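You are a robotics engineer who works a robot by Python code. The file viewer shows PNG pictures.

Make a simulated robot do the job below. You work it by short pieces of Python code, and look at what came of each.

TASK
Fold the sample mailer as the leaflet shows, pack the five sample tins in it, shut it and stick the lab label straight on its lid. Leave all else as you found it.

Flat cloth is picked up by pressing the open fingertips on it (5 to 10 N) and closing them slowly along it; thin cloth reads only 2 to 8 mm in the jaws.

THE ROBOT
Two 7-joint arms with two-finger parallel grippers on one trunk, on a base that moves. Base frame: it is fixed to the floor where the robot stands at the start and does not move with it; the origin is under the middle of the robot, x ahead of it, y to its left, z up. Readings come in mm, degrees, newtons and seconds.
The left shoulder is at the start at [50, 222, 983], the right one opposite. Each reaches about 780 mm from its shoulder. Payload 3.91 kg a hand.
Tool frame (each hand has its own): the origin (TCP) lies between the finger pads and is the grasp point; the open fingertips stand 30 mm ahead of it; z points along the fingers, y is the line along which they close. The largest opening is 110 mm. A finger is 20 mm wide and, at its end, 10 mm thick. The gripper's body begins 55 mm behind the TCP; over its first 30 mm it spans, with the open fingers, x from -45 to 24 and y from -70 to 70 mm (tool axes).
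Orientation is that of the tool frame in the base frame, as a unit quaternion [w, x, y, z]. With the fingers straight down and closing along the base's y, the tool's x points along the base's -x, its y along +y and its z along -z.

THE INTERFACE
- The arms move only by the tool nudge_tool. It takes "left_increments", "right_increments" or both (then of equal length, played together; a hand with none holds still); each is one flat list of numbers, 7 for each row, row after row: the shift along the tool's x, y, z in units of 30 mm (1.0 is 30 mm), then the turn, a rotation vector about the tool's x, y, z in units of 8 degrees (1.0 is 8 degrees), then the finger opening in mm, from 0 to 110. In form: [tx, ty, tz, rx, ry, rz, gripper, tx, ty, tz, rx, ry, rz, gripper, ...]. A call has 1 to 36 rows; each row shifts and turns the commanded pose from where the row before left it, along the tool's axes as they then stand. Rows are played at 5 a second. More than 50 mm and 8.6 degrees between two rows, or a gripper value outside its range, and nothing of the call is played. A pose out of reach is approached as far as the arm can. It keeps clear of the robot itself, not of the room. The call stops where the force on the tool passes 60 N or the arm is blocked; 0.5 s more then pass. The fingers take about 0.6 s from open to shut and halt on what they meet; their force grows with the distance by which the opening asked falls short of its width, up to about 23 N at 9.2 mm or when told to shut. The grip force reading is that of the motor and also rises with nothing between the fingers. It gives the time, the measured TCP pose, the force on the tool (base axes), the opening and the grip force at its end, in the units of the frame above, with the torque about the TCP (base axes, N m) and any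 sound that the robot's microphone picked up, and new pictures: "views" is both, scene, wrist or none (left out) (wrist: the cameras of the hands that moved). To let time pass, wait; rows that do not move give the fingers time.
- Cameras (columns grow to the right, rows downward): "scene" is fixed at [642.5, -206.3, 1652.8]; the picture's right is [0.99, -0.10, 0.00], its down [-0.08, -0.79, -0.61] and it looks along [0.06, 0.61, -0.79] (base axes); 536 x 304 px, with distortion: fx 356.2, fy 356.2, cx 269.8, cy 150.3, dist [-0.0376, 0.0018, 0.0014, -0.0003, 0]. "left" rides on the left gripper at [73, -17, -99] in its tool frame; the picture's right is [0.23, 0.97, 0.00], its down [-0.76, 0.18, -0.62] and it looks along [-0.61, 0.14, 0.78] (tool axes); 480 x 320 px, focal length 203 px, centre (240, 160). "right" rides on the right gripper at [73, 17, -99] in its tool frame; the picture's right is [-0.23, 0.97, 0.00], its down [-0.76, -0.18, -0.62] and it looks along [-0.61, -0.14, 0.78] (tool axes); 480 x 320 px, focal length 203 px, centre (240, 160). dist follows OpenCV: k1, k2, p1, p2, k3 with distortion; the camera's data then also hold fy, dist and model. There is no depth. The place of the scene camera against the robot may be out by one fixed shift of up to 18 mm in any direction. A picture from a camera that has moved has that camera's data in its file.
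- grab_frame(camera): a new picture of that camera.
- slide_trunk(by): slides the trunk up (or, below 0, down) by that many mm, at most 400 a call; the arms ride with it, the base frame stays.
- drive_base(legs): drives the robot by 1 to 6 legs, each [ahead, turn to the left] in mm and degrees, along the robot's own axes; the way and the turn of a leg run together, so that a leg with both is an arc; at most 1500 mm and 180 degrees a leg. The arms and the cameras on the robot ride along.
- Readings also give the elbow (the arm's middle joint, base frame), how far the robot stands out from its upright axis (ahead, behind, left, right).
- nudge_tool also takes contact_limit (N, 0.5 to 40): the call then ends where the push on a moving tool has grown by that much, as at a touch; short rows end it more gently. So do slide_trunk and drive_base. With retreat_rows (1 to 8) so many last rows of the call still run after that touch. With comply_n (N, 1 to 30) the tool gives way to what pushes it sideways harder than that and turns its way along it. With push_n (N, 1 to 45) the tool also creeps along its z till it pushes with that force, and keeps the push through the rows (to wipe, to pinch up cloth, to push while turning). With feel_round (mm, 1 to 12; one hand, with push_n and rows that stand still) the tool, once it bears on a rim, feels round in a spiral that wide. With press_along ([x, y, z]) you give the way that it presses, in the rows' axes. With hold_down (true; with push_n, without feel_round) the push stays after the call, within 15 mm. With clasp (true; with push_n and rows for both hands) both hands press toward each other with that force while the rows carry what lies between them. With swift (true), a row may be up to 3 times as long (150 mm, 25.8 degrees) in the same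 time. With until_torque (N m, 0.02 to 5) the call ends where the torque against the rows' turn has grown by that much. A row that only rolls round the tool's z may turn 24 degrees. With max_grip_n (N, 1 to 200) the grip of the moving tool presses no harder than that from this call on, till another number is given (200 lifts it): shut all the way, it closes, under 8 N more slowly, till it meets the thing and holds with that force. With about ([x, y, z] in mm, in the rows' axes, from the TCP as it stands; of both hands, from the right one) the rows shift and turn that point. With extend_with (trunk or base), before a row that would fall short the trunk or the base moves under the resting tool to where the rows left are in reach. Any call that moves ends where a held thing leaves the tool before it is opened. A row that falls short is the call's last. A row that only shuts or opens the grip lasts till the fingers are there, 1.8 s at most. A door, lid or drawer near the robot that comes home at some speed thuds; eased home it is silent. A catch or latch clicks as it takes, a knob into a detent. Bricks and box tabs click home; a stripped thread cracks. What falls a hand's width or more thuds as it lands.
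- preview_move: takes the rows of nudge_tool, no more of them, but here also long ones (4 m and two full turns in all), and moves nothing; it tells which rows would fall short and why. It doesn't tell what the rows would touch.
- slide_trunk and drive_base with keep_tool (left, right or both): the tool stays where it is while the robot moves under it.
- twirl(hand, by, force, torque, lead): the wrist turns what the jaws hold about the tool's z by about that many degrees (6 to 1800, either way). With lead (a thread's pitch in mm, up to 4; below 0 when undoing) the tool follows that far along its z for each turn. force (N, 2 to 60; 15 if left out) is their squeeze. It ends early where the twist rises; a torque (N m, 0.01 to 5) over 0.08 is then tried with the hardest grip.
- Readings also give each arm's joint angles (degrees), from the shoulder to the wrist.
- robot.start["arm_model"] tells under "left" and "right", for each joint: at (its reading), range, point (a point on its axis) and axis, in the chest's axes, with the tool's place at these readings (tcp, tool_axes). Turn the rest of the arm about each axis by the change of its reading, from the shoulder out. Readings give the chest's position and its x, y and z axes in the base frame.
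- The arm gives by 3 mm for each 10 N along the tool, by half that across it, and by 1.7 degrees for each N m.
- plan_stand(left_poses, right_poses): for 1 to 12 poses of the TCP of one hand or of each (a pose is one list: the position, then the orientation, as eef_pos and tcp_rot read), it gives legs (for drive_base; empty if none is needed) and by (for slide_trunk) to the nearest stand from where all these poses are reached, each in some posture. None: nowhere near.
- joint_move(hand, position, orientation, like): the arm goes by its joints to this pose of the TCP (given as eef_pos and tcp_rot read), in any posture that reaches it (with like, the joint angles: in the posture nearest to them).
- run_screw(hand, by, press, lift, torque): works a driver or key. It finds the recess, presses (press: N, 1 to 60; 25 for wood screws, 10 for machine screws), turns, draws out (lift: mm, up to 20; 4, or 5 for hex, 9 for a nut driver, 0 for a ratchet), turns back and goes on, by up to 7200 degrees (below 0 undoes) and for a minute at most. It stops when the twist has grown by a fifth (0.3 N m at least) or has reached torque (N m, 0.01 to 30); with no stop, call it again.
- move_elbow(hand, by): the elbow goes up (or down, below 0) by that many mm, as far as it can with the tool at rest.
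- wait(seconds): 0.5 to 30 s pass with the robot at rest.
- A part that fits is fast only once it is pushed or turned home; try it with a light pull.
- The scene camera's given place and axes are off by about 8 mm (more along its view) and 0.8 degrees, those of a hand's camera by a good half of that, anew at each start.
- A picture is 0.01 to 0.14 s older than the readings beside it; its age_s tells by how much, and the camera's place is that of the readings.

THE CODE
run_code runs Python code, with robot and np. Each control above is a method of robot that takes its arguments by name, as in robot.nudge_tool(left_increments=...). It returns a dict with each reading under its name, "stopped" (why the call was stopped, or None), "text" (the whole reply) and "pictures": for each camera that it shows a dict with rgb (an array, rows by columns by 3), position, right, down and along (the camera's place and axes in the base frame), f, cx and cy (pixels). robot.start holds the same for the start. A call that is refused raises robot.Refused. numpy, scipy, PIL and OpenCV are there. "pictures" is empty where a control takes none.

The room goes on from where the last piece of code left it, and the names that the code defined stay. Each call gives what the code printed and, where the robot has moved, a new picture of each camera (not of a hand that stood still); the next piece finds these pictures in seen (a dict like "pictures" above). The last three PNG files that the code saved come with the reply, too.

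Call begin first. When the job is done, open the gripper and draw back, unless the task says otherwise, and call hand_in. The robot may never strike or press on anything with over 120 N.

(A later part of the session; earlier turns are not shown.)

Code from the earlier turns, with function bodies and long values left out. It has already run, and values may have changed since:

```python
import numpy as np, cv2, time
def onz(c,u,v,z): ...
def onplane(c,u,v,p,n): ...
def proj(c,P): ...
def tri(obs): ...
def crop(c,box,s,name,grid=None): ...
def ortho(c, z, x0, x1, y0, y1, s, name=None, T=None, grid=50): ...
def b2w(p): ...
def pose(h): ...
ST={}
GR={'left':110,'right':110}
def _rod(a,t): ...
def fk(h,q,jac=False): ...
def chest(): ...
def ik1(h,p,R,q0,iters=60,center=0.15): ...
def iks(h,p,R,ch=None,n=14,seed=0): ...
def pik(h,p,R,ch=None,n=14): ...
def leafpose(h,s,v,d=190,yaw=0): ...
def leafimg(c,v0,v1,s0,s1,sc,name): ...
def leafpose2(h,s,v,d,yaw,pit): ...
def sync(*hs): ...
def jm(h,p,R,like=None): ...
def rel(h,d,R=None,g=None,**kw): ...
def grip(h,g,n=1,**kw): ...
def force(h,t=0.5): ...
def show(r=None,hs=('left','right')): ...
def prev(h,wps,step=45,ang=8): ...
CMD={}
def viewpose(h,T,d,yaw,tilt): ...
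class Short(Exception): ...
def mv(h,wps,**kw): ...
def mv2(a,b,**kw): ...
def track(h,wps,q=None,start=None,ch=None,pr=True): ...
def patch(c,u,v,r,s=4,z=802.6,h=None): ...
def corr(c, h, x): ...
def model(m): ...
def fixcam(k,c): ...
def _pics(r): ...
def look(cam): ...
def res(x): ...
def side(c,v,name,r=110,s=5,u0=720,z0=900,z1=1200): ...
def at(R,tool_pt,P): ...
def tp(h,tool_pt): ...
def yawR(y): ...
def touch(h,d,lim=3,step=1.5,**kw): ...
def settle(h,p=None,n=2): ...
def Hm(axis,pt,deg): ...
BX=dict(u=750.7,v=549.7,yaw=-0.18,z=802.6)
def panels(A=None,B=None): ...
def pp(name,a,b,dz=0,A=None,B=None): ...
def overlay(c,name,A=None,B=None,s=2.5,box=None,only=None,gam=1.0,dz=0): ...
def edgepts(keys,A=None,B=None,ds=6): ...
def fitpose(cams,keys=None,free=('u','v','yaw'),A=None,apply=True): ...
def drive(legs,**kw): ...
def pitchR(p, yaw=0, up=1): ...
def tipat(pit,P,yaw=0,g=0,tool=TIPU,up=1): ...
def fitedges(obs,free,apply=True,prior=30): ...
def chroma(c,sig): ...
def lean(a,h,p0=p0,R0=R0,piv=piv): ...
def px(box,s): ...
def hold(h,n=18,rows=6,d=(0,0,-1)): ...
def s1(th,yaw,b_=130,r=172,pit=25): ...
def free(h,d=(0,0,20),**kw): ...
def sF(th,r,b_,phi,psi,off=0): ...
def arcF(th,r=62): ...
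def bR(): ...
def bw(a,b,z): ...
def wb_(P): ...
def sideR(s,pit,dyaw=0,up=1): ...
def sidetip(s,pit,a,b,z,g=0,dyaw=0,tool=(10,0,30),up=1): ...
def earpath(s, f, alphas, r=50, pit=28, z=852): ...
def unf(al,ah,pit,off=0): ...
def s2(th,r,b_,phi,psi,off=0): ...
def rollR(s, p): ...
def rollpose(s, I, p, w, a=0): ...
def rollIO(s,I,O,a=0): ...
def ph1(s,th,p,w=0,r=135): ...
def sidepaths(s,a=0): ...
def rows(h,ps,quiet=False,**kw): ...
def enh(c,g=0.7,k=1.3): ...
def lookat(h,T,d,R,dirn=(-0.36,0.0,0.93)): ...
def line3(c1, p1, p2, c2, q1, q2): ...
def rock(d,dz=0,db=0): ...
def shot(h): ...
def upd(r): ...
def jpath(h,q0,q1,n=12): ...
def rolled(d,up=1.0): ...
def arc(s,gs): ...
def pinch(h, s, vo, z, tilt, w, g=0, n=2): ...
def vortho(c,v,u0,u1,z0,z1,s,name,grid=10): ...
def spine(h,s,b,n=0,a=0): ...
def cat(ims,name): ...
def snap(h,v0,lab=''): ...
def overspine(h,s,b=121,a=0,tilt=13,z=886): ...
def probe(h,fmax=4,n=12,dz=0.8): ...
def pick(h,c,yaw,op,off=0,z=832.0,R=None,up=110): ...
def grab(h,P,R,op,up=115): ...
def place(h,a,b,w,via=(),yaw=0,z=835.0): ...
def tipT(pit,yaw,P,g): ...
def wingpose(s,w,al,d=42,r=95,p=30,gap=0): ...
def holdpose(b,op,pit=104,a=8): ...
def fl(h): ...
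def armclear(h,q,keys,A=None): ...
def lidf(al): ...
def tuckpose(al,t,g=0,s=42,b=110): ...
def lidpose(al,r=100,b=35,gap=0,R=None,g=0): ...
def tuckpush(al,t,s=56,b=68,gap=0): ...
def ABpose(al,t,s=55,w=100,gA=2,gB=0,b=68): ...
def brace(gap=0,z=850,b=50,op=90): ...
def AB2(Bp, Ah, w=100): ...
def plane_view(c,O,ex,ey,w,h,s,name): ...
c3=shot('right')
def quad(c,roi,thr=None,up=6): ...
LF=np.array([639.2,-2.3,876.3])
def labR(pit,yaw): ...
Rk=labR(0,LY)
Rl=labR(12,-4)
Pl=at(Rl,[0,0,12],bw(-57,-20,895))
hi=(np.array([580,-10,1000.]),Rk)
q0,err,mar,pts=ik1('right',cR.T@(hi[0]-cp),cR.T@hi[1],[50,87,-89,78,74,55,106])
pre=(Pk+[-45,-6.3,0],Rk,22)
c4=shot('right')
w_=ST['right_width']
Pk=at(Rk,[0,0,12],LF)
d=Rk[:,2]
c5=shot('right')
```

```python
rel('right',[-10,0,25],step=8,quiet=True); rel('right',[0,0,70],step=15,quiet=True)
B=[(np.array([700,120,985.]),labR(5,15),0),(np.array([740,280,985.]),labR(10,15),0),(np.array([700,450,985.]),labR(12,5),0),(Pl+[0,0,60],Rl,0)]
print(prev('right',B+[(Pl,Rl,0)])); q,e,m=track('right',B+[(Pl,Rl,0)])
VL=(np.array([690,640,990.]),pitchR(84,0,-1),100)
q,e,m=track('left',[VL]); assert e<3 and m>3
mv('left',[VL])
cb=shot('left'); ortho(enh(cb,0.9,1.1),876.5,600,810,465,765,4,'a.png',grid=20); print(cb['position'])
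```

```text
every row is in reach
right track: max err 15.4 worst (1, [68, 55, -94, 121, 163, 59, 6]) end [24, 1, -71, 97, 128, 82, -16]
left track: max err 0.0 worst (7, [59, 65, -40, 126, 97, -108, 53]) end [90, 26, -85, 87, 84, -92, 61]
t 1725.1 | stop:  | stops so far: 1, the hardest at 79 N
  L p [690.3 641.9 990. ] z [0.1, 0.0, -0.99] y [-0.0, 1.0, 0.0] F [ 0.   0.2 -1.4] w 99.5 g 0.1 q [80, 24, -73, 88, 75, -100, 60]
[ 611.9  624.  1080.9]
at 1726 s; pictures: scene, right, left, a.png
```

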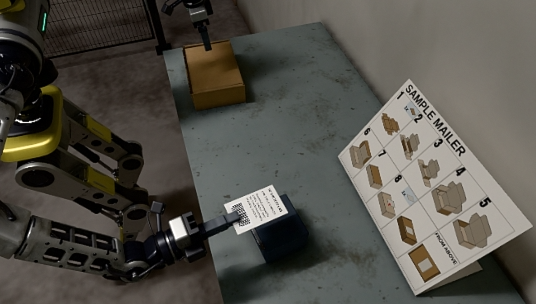

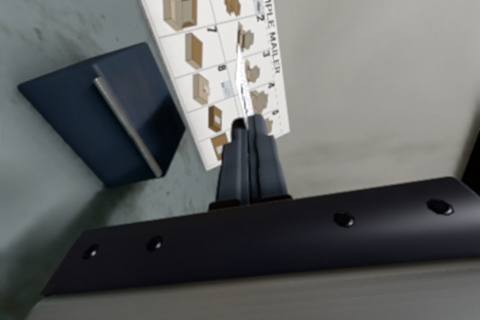

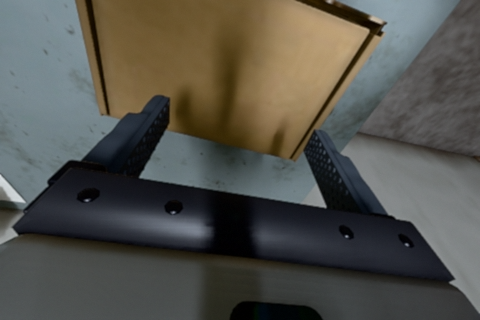

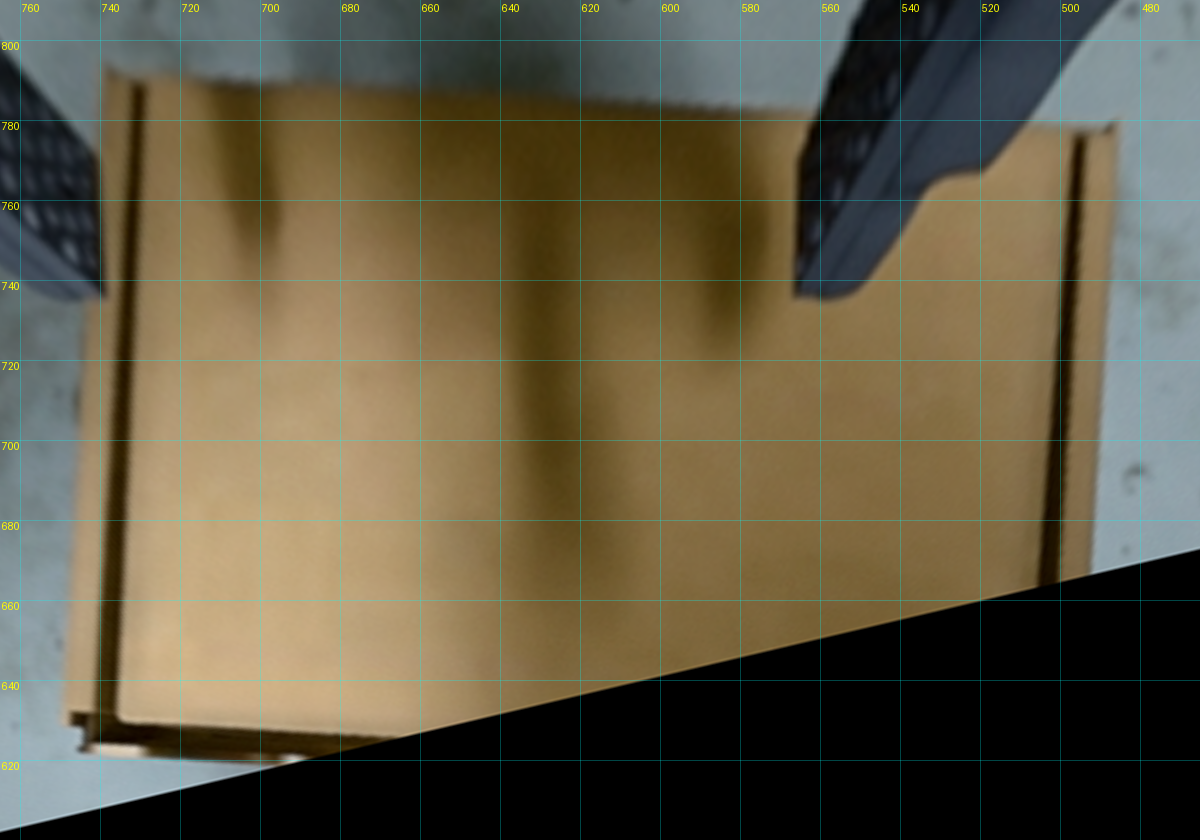

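```python
BX.update(u=704.3,v=617.3,yaw=-3.25)
TG=bw(0,-20.5,876.0); print(TG)
VL=(np.array([735,700,1010.]),pitchR(84,-45,-1),100)
q,e,m=track('left',[VL]); assert e<3 and m>3
mv('left',[VL],quiet=True)
Rl=labR(11,BX['yaw']); Pl=at(Rl,[0,0,12+115],bw(57.5,-20.5,877.5))
B=[(np.array([700,120,985.]),labR(5,15),0),(np.array([740,280,985.]),labR(10,15),0),(np.array([700,450,975.]),labR(11,5),0),(Pl+[0,0,45],Rl,0)]
print(prev('right',B+[(Pl,Rl,0)]))
for w_ in B: mv('right',[w_],step=22,ang=4); print('   elbow',b2w(ST['right_elbow']))
c6=shot('left'); crop(enh(c6,0.9,1.1),(0,0,480,230),2.5,'a.png',20); crop(enh(look('right'),1,1),(160,0,340,210),5,'b.png',20)
```

```text
[703.1 596.8 876. ]
left track: max err 0.0 worst (19, [84, 27, -76, 86, 79, -96, 46]) end [90, 30, -83, 76, 89, -91, 1]
every row is in reach
t 1729.6 | stop:  | stops so far: 1, the hardest at 79 N
  R p [701.2 120.1 984.3] z [0.96, 0.25, -0.09] y [0.09, 0.02, 1.0] F [-0.6 -0.3  0.3] w 0.0 g 21.0 q [48, 88, -78, 100, 81, 24, 91]
   elbow [ 271.    28.  1141.5]
t 1731.6 | stop:  | stops so far: 1, the hardest at 79 N
  R p [742.  278.  981.6] z [0.95, 0.25, -0.18] y [0.17, 0.05, 0.98] F [-1.  -0.4  0. ] w 0.0 g 20.9 q [61, 70, -84, 111, 154, 29, 15]
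   elbow [ 350.3   56.1 1103.3]
t 1733.6 | stop:  | stops so far: 1, the hardest at 79 N
  R p [702.3 450.7 972.3] z [0.98, 0.08, -0.19] y [0.19, 0.02, 0.98] F [ 0.5 -0.1  0.2] w 0.0 g 21.7 q [59, 39, -88, 118, 160, 75, 1]
   elbow [ 452.1  155.1 1035.9]
t 1735.7 | stop:  | stops so far: 1, the hardest at 79 N
  R p [638.9 597.5 946. ] z [0.98, -0.06, -0.19] y [0.19, -0.01, 0.98] F [ 0.3 -0.6  0.4] w 0.0 g 21.1 q [38, 4, -79, 102, 139, 94, -13]
   elbow [427.2 327.9 929.7]
at 1736 s; pictures: scene, right, left, a.png, b.png
```

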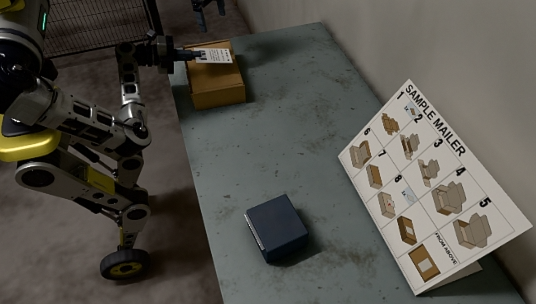

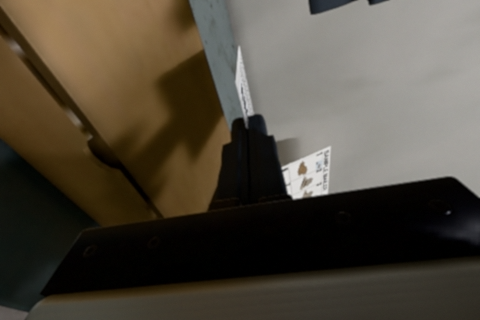

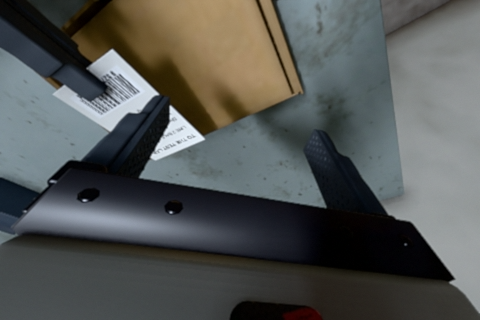

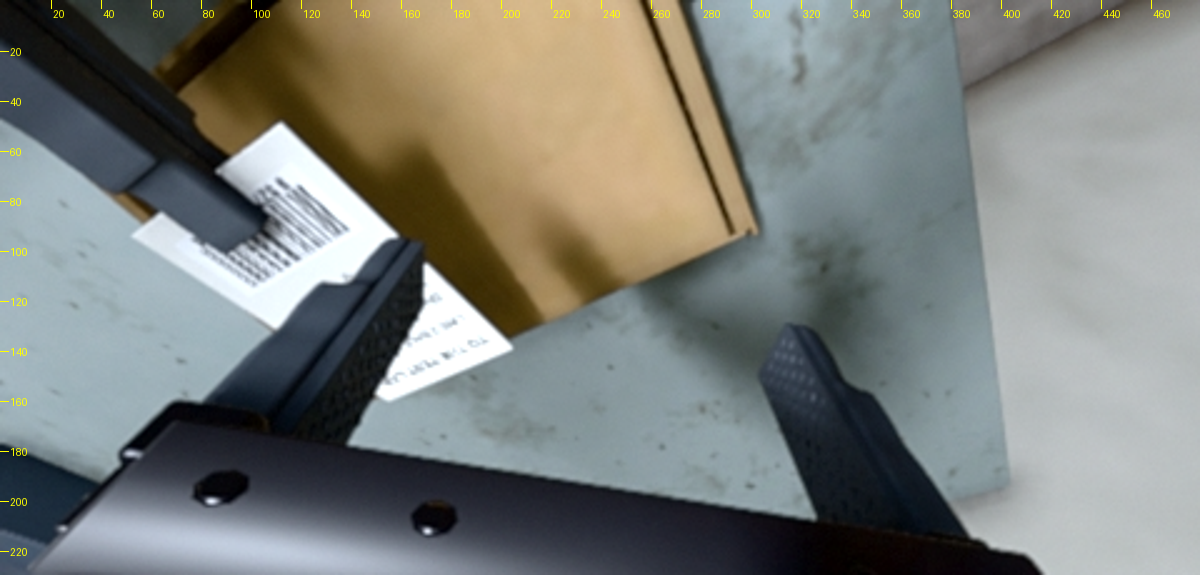

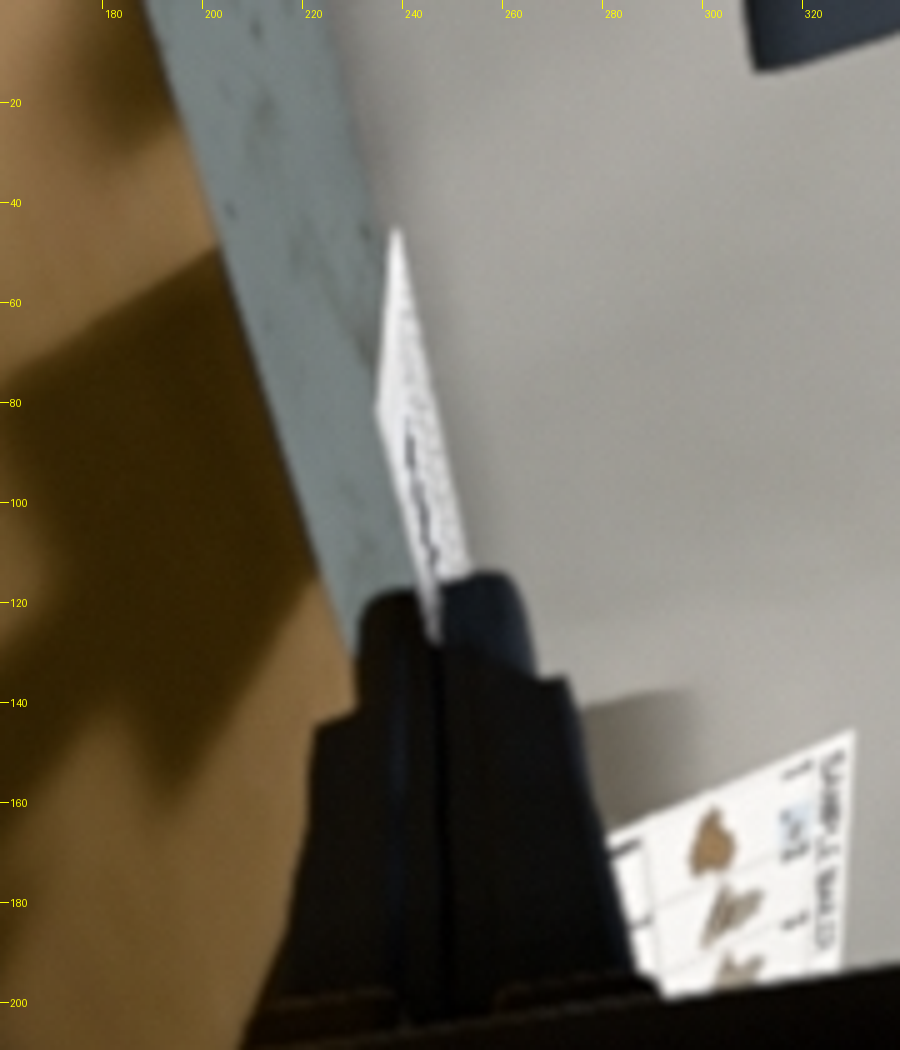

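```python
import inspect
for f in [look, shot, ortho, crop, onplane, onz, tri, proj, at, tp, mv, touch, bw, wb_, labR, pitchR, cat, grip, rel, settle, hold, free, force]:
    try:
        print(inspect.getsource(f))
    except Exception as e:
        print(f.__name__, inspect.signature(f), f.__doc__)
print(pose('right'), pose('left'), BX)
```

```text
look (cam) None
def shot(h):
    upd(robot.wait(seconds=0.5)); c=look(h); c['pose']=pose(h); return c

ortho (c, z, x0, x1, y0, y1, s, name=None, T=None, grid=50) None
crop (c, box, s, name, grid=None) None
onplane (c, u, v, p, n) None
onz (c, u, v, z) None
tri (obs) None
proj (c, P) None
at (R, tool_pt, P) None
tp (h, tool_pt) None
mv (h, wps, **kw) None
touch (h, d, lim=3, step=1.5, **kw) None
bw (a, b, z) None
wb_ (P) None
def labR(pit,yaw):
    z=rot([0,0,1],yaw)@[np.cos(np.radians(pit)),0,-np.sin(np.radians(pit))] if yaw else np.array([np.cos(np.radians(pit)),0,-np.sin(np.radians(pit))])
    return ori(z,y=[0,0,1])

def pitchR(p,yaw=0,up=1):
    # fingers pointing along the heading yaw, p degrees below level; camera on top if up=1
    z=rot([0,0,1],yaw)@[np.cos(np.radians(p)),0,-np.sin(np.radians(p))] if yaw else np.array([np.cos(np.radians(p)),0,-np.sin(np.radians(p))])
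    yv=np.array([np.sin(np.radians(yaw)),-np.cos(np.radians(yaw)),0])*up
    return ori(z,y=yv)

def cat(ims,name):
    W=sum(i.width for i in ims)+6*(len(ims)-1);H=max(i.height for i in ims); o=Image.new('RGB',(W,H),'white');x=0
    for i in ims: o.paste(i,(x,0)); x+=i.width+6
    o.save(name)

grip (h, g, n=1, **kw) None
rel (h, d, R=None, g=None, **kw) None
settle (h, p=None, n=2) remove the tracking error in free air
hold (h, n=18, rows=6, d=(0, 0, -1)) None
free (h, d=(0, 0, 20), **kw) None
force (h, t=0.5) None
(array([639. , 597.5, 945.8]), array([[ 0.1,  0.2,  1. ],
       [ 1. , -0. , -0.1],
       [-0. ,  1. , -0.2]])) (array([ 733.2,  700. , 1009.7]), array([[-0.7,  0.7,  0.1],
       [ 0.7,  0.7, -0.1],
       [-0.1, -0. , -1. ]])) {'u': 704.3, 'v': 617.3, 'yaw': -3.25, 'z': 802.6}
at 1736 s; pictures: none, as the robot has not moved
```

```python
np.set_printoptions(precision=2,suppress=True)
c7=shot('left'); cs=look('scene'); cr=look('right')
from PIL import Image
Image.fromarray(c7['rgb']).resize((1440,960),Image.LANCZOS).save('a.png')
Image.fromarray(cr['rgb']).resize((960,640),Image.LANCZOS).save('b.png')
Image.fromarray(cs['rgb']).resize((1608,912),Image.LANCZOS).save('c.png')
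print(c7['position'],c7['along'],c7.keys())
print(Pl, Rl, pose('right'))
```

```text
[ 666.64  743.5  1100.19] [ 0.58 -0.39 -0.71] dict_keys(['position', 'right', 'down', 'along', 'f', 'cx', 'cy', 'age_s', 'rgb', 'pose'])
[636.08 600.64 901.73] [[ 0.06  0.19  0.98]
 [ 1.   -0.01 -0.06]
 [ 0.    0.98 -0.19]] (array([639.09, 597.4 , 945.9 ]), array([[ 0.06,  0.19,  0.98],
       [ 1.  , -0.01, -0.06],
       [-0.  ,  0.98, -0.19]]))
at 1737 s; pictures: scene, a.png, b.png, c.png
```

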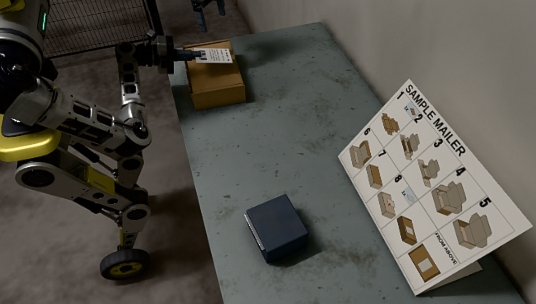

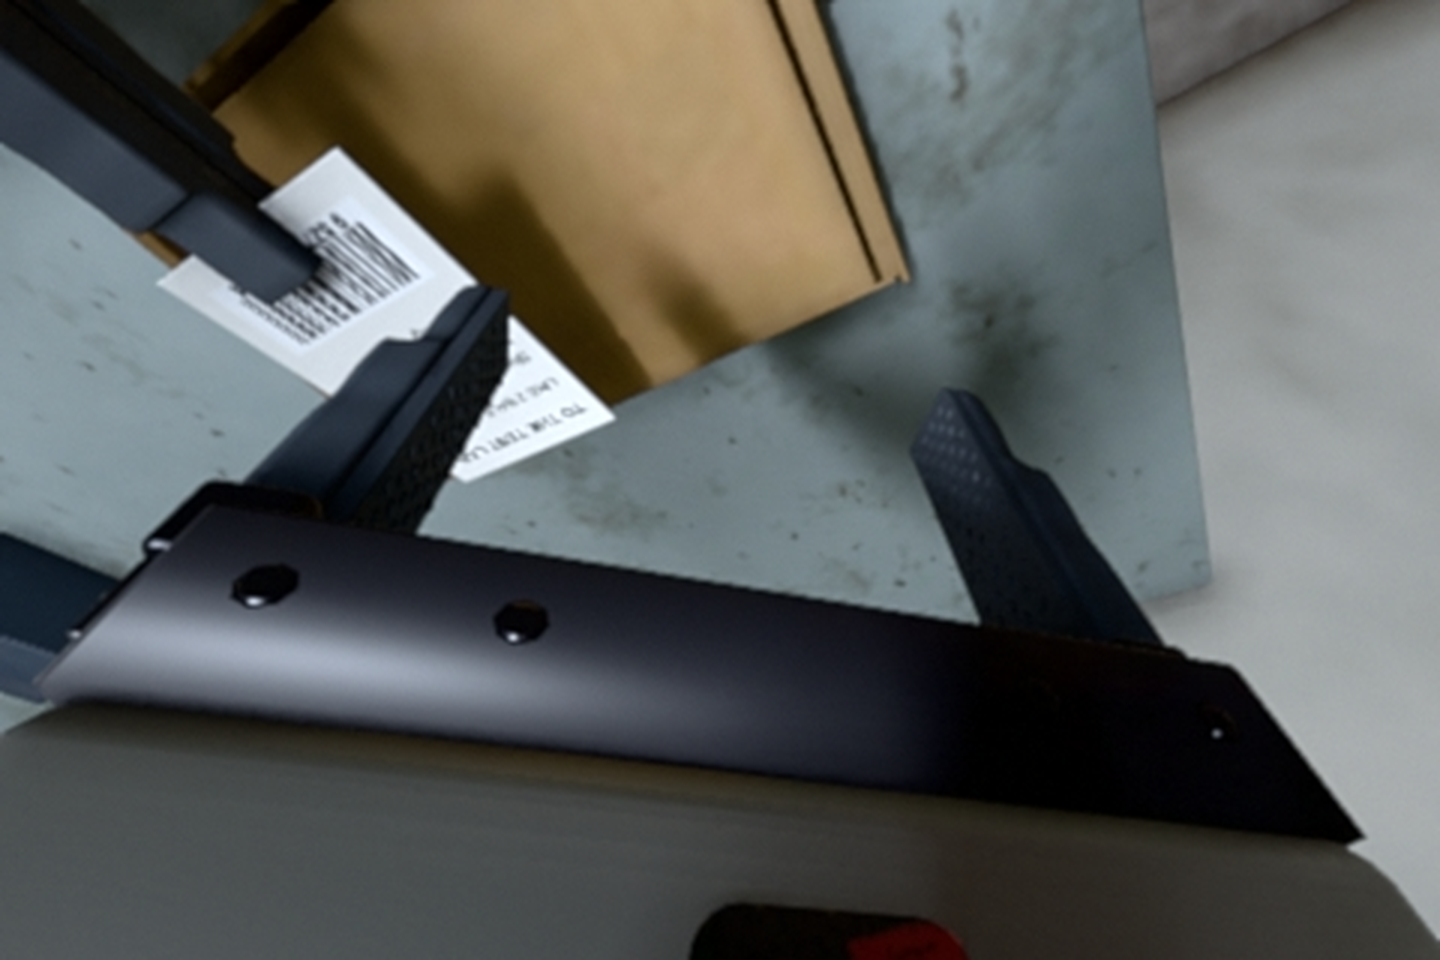

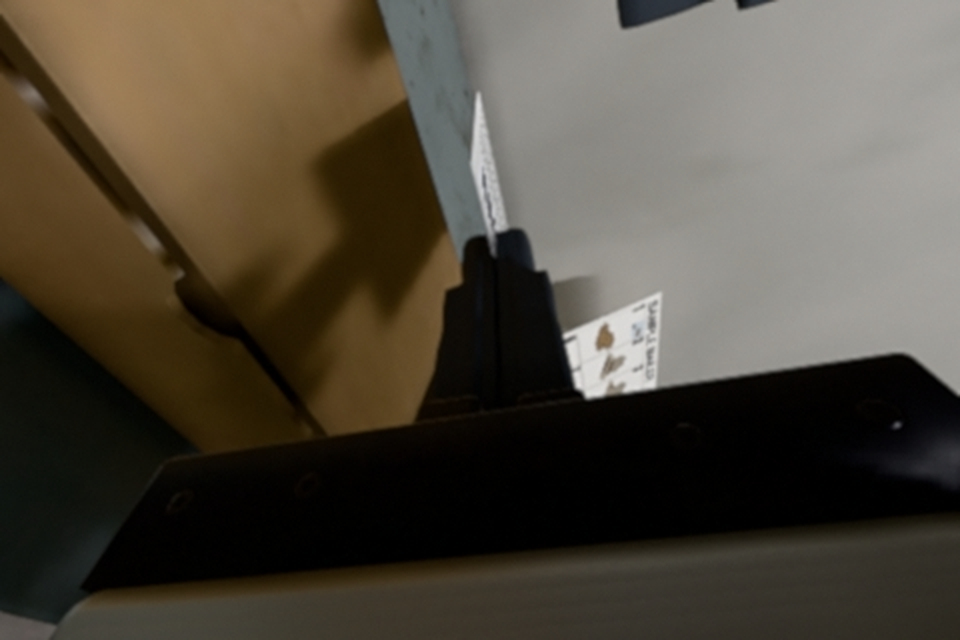

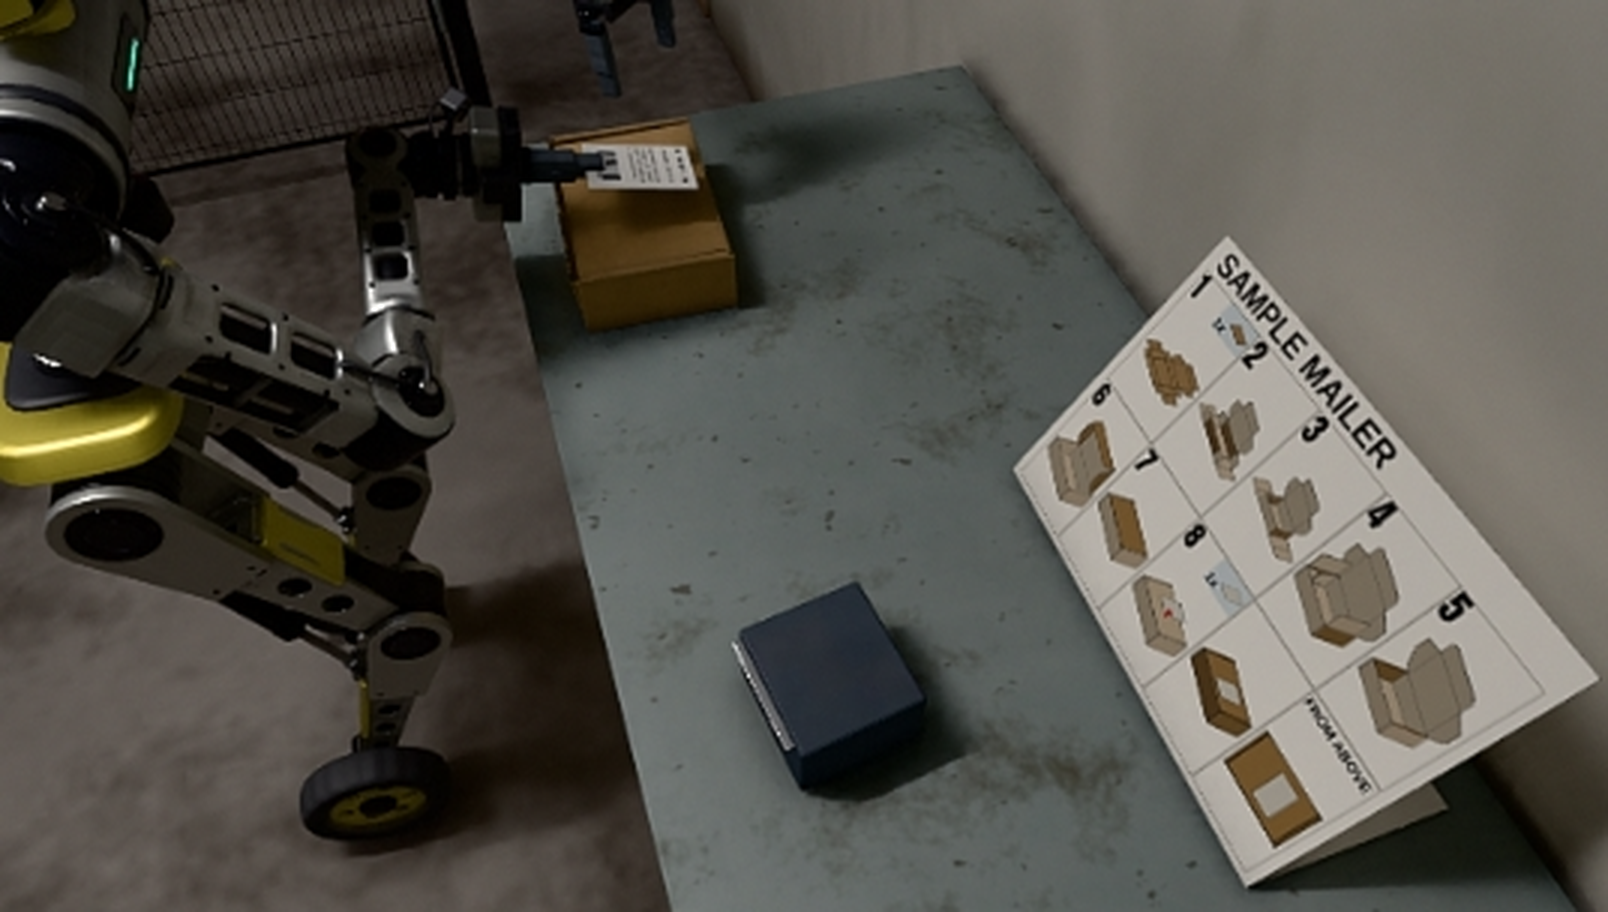

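```python
p,R=pose('right')
px={'FL':(337/3-0.33,146/3-0.33),'FR':(157/3-0.33,283/3-0.33),'BL':(617/3-0.33,418/3-0.33),'BR':(466/3-0.33,482/3-0.33)}
C={}
for k,(u,v) in px.items():
    P=onplane(c7,u,v,p,R[:,1]); C[k]=P
    print(k,P,R.T@(P-p),wb_(P))
def ang(a,b): d=b-a; return np.degrees(np.arctan2(d[1],d[0]))
print('left edge',ang(C['FL'],C['BL']),'right',ang(C['FR'],C['BR']),'front',ang(C['FR'],C['FL'])-90,'back',ang(C['BR'],C['BL'])-90)
im=ortho(c7,877,590,820,520,780,4,'a.png')
# leaflet last panel
import cv2
src=np.float32([[1193,775],[1305,691],[1380,791],[1250,873]])/3
src=np.float32([[1305,691],[1380,791],[1252,872],[1193,775]])/3
M=cv2.getPerspectiveTransform(src,np.float32([[50,50],[650,50],[650,650],[50,650]]))
Image.fromarray(cv2.warpPerspective(cs['rgb'],M,(700,700),flags=cv2.INTER_CUBIC)).save('b.png')
```

```text
FL [652.97 637.49 943.62] [40.89 -0.   11.56] [-52.39  17.25 943.62]
FR [647.49 561.32 943.94] [-35.48  -0.    10.82] [-53.55 -59.11 943.94]
BL [763.78 629.6  922.25] [ 39.96  -0.   124.68] [ 58.68  15.65 922.25]
BR [758.09 553.44 922.62] [-36.41   0.   123.73] [ 57.32 -60.71 922.62]
left edge -4.074289916172526 right -4.0766661129460315 front -4.118275118210946 back -4.272138185034962
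at 1737 s; pictures: a.png, b.png
```

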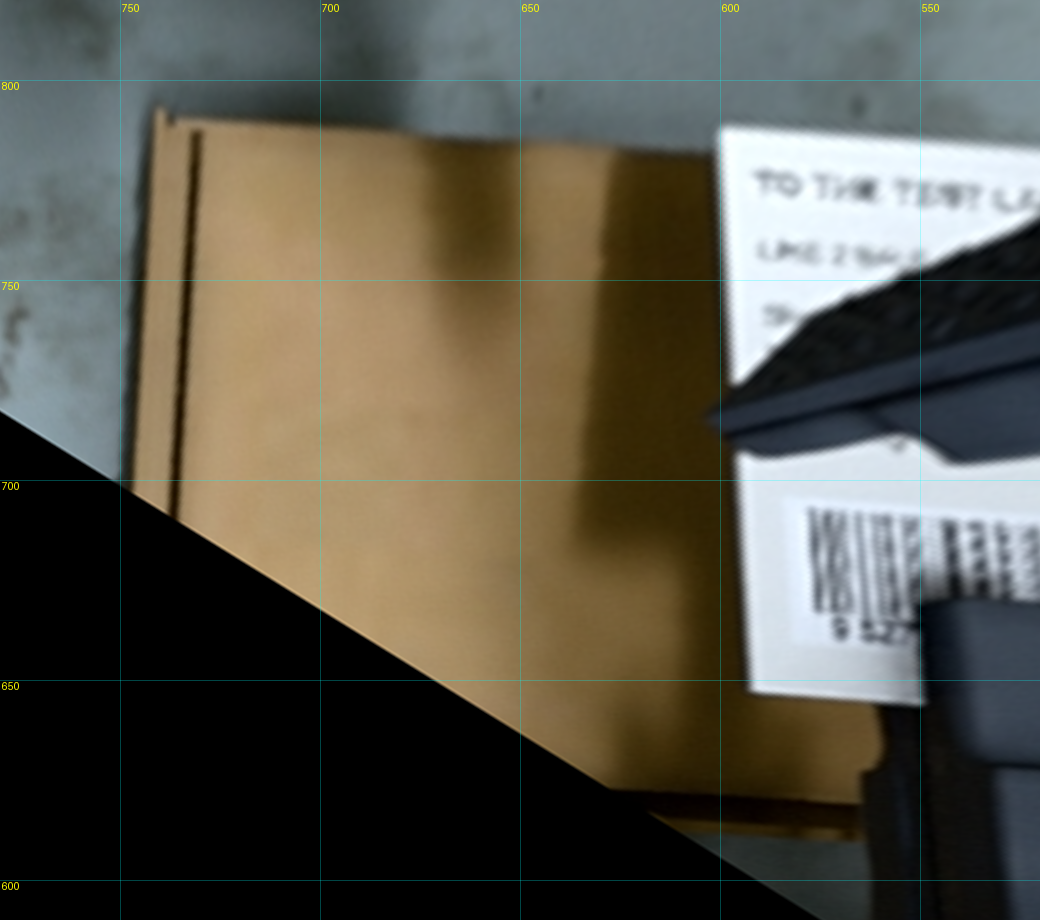

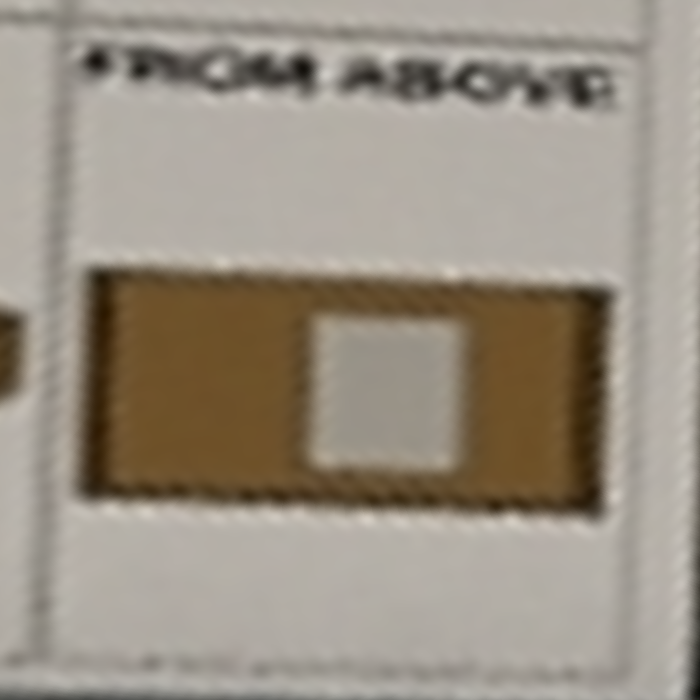

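```python
Rl=labR(11,-2.65)
FE=np.array([1.8,0,124.2])   # middle of far edge in tool frame
Pl=at(Rl,FE,bw(55.5,-20.5,877.5))
print(Pl)
r=mv('right',[(Pl+[0,0,8],Rl,0)],step=6,ang=2)
settle('right',Pl+[0,0,8])
c8=shot('left')
p,R=pose('right'); print(p,tp('right',FE),force('right'))
im=ortho(c8,877,590,820,520,780,4,'a.png')
Image.fromarray(c8['rgb']).resize((1440,960),Image.LANCZOS).save('b.png')
```

```text
[636.68 597.53 901.2 ]
t 1738.4 | stop:  | stops so far: 1, the hardest at 79 N
  R p [638.47 596.92 907.  ] z [0.98, -0.05, -0.19] y [0.19, -0.01, 0.98] F [-0.48  0.62 -0.2 ] w 0.0 g 21.4 q [35, 5, -81, 98, 137, 89, -8]
[638.91 597.95 909.1 ] [760.75 593.33 885.4 ] [-0.15 -0.68  0.  ]
at 1740 s; pictures: scene, right, a.png, b.png
```

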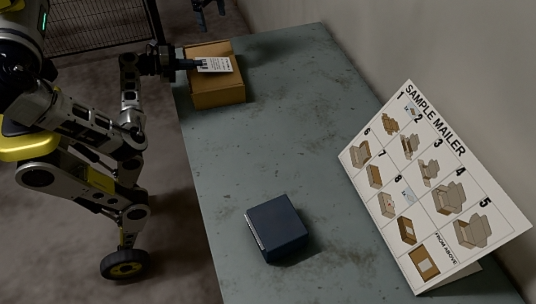

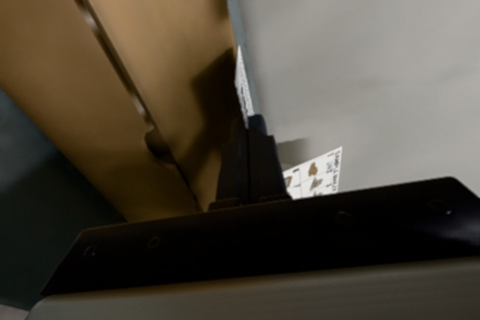

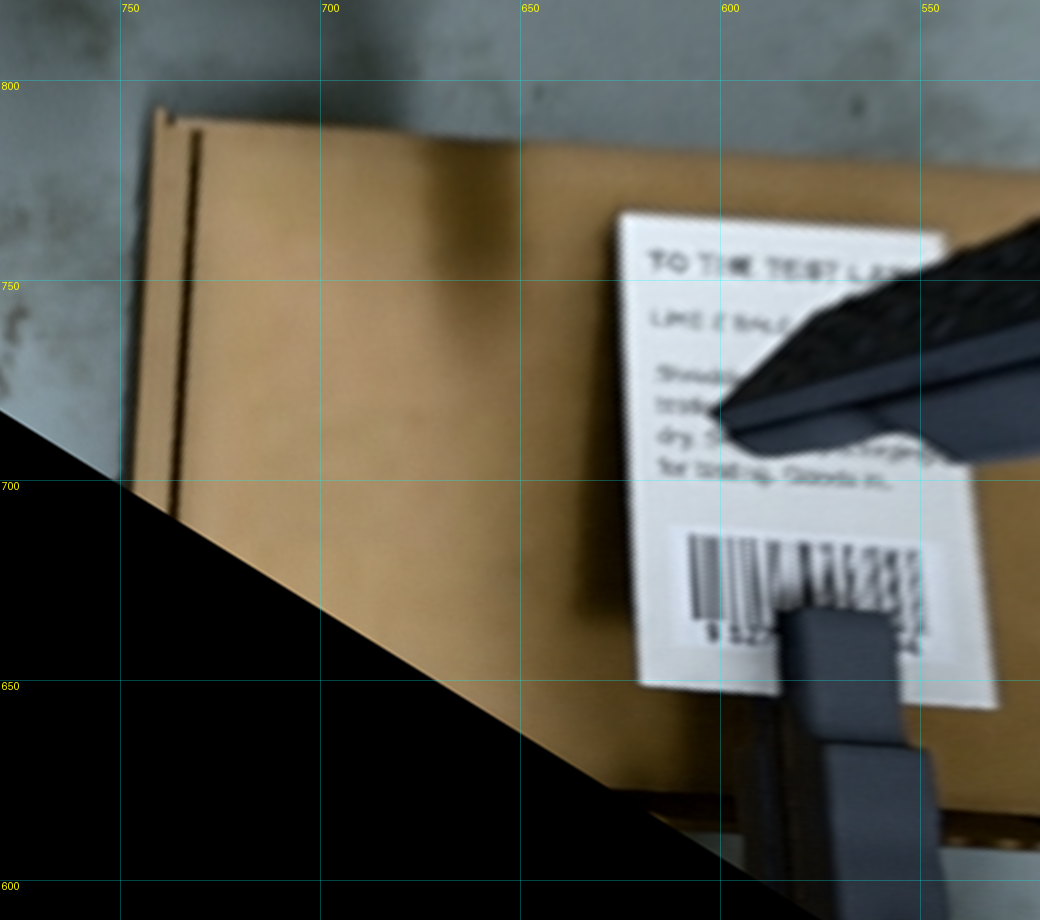

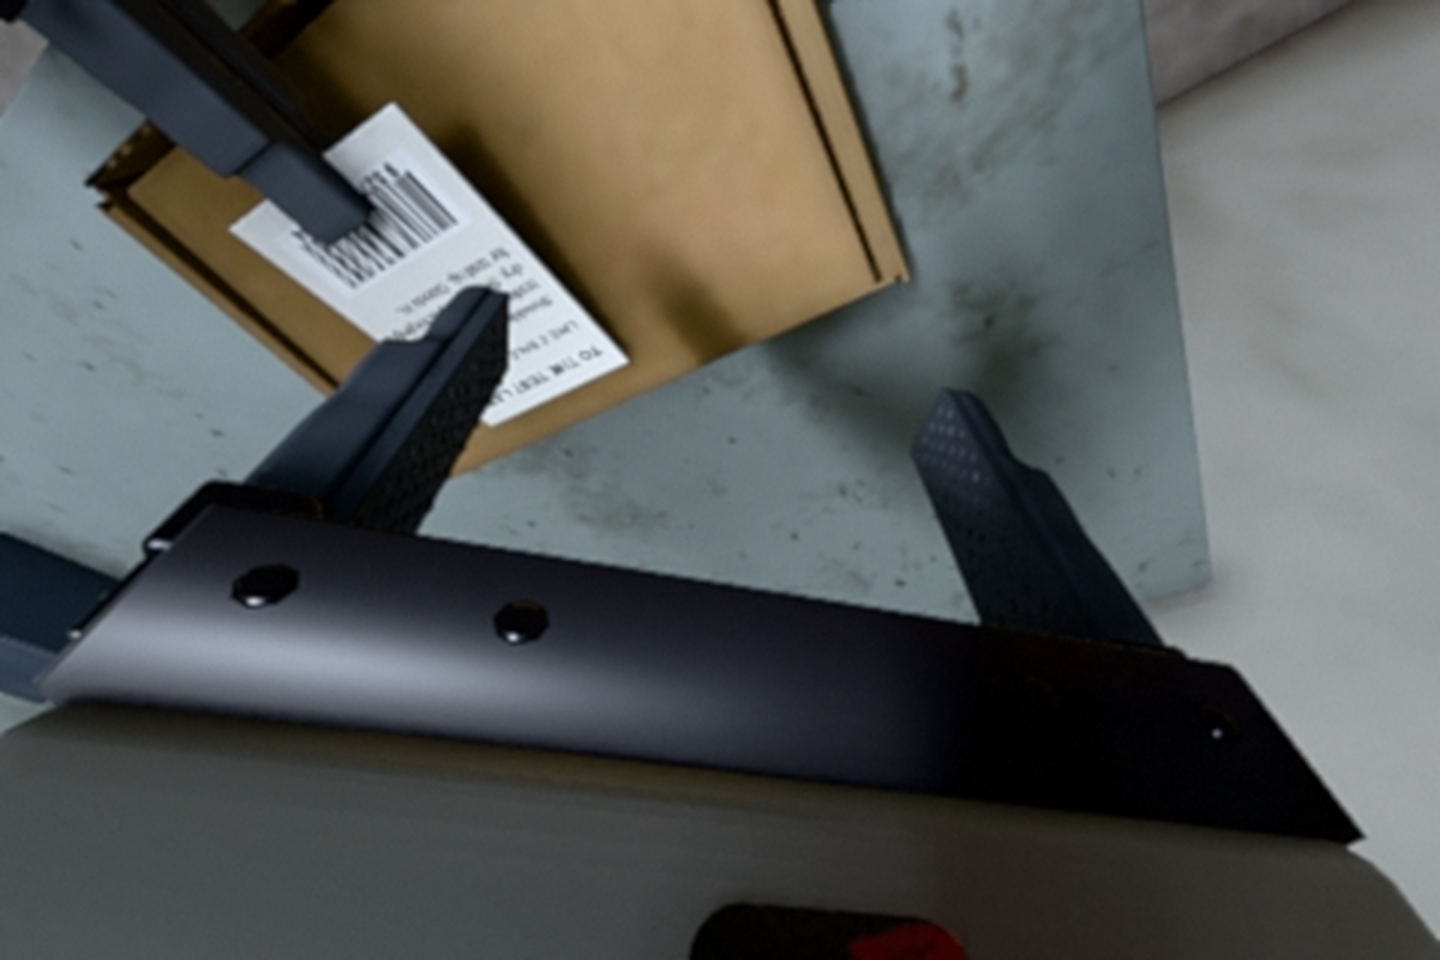

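```python
rel('right',[-2,0,0]); print(pose('right')[0], CMD['right'][0])
for i in range(4):
    rel('right',[0,0,-2],quiet=True)
    F=force('right'); p,R=pose('right'); print(p,tp('right',FE),F, ST['right'].get('torque') if isinstance(ST.get('right'),dict) else None)
    if F[2]>1.0: break
c9=shot('left'); cr=look('right')
im=ortho(c9,877,590,820,520,780,4,'a.png')
crop(cr,(180,20,300,180),6,'b.png')
```

```text
t 1741.1 | stop:  | stops so far: 1, the hardest at 79 N
  R p [635.48 598.19 909.4 ] z [0.98, -0.05, -0.19] y [0.19, -0.01, 0.98] F [ 0.77  0.24 -0.2 ] w 0.0 g 21.8 q [35, 4, -81, 98, 136, 90, -9]
[635.48 598.19 909.4 ] [633.95 598.5  910.4 ]
[635.26 599.98 907.  ] [757.09 595.09 883.28] [ 0.3  -0.48 -0.3 ] None
[636.54 597.45 905.9 ] [758.37 592.56 882.18] [ 0.44 -0.81 -0.2 ] None
[635.64 599.39 903.8 ] [757.47 594.5  880.08] [0.6  0.38 0.2 ] None
[636.46 599.41 900.7 ] [758.37 594.66 877.34] [ 0.9 -0.1  0.3] None
at 1746 s; pictures: scene, right, a.png, b.png
```

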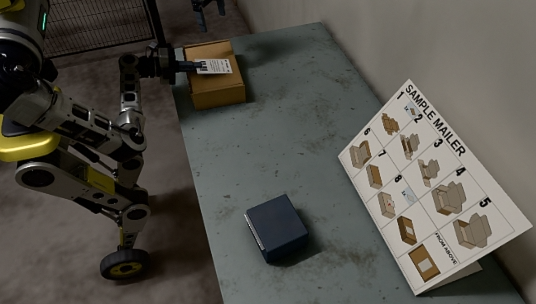

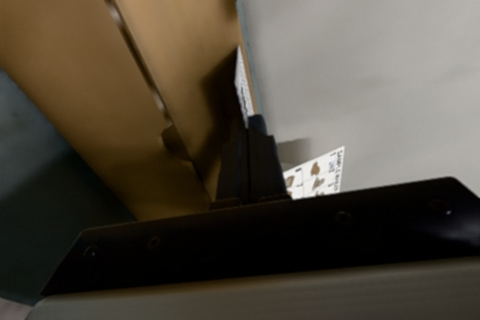

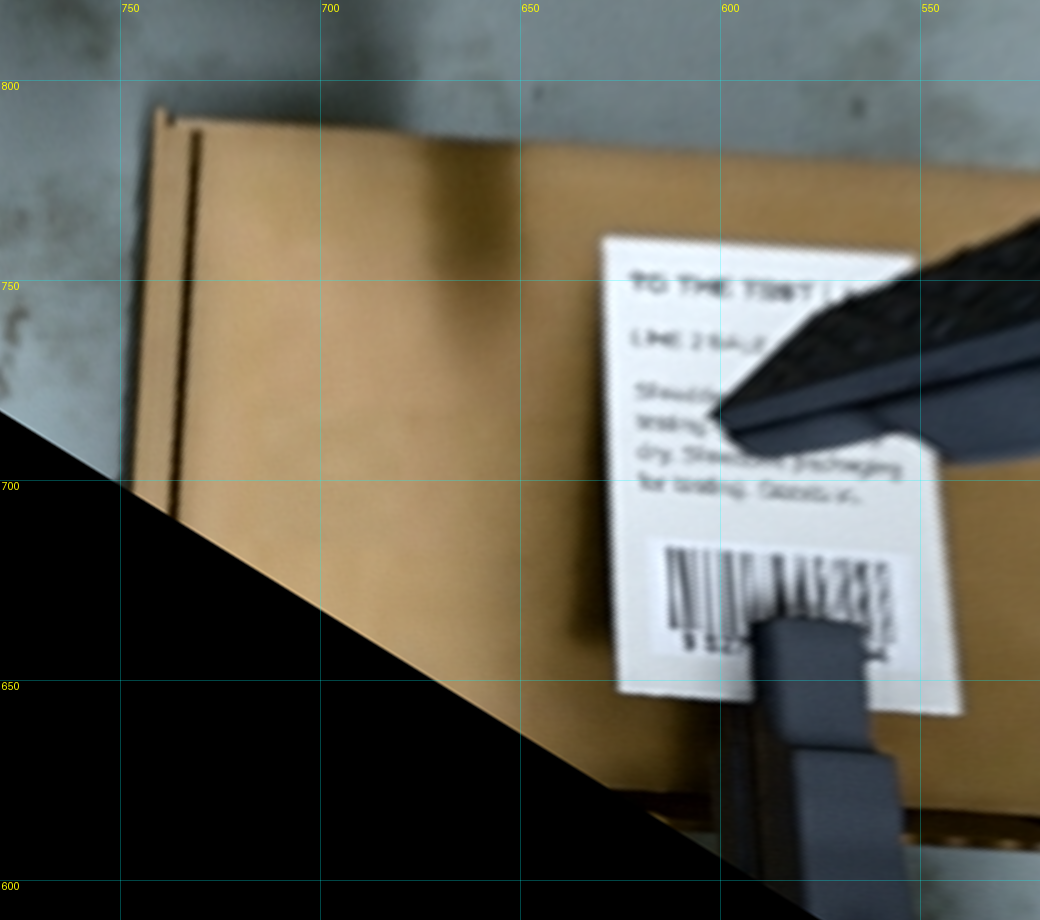

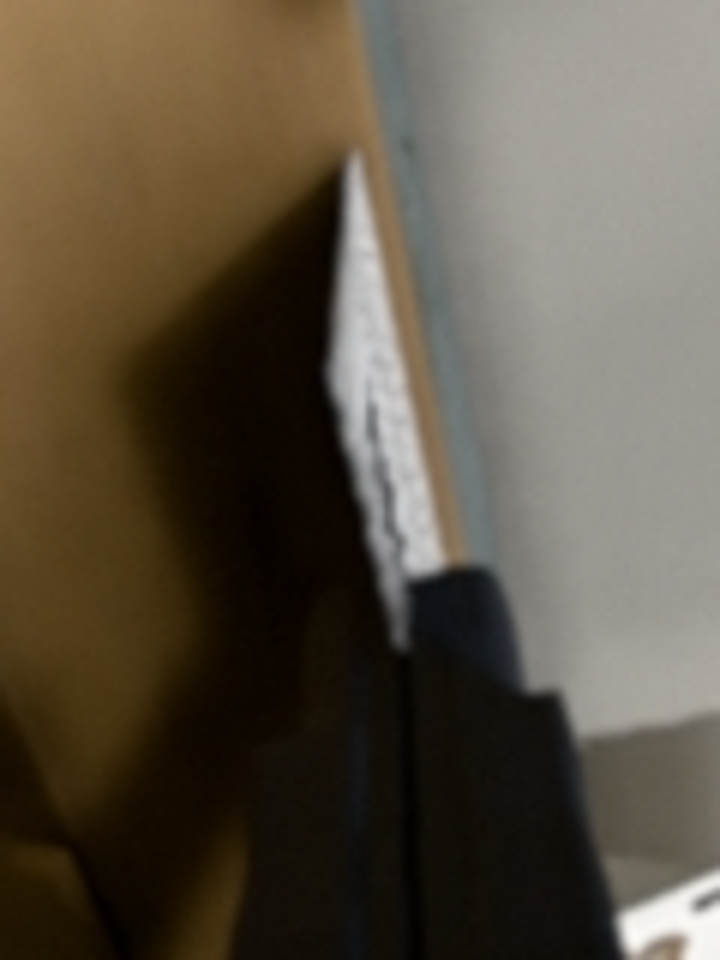

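```python
for yaw in (-45,-25,-3.3,-70):
    Rp=pitchR(90,yaw,-1)
    Pp=bw(44,-22.5,880+30)
    print(yaw, track('left',[(np.array([745,640,990.]),Rp,0),(Pp+[0,0,25],Rp,0),(Pp,Rp,0)]))
Rp=pitchR(90,-45,-1)
print(prev('left',[(np.array([745,640,990.]),Rp,0),(Pp+[0,0,25],Rp,0),(Pp,Rp,0)]))
```

```text
left track: max err 0.0 worst (19, [86, 23, -77, 70, 82, -96, 1]) end [83, 7, -90, 54, 85, -85, 2]
-45 (array([ 82.87,   7.02, -89.86,  53.9 ,  84.68, -85.23,   1.87]), np.float64(8.153508537064062e-13), 19)
left track: max err 0.0 worst (19, [86, 23, -77, 71, 82, -96, 11]) end [83, 7, -89, 54, 84, -85, 22]
-25 (array([ 82.67,   7.02, -89.43,  53.9 ,  84.29, -85.44,  21.85]), np.float64(4.452062123330223e-13), 19)
left track: max err 0.0 worst (19, [85, 26, -76, 74, 82, -96, 12]) end [84, 7, -92, 54, 87, -84, 44]
-3.3 (array([ 84.07,   7.  , -92.4 ,  53.91,  87.05, -84.01,  43.66]), np.float64(1.2189866726364125e-12), 19)
left track: max err 0.0 worst (19, [86, 25, -77, 72, 83, -96, -7]) end [84, 7, -92, 54, 87, -84, -23]
-70 (array([ 83.85,   7.  , -91.93,  53.9 ,  86.61, -84.23, -23.06]), np.float64(4.986701799253521e-13), 19)
every row is in reach
at 1746 s; pictures: scene
```

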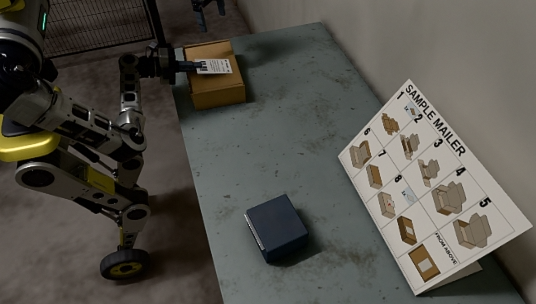

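```python
Rp=pitchR(90,-45,-1)
Pp=bw(46,-22.5,882+30)
pr0=pose('right')[0].copy()
mv('left',[(np.array([745,640,990.]),Rp,0),(Pp+[0,0,15],Rp,0)],step=15,ang=4)
settle('left',Pp+[0,0,15])
print(pose('left')[0],pose('right')[0]-pr0,force('left'))
c10=shot('left'); cr=look('right')
Image.fromarray(c10['rgb']).resize((960,640),Image.LANCZOS).save('a.png')
crop(cr,(180,0,330,180),5,'b.png')
```

```text
t 1748.6 | stop:  | stops so far: 1, the hardest at 79 N
  L p [750.04 594.41 926.2 ] z [0.0, 0.0, -1.0] y [0.71, 0.71, 0.0] F [-0.22  0.87 -0.1 ] w 0.1 g 15.7 q [79, 6, -77, 54, 74, -92, 0]
[749.99 591.86 925.5 ] [0. 0. 0.] [-0.12 -0.08 -0.2 ]
at 1751 s; pictures: scene, left, a.png, b.png
```

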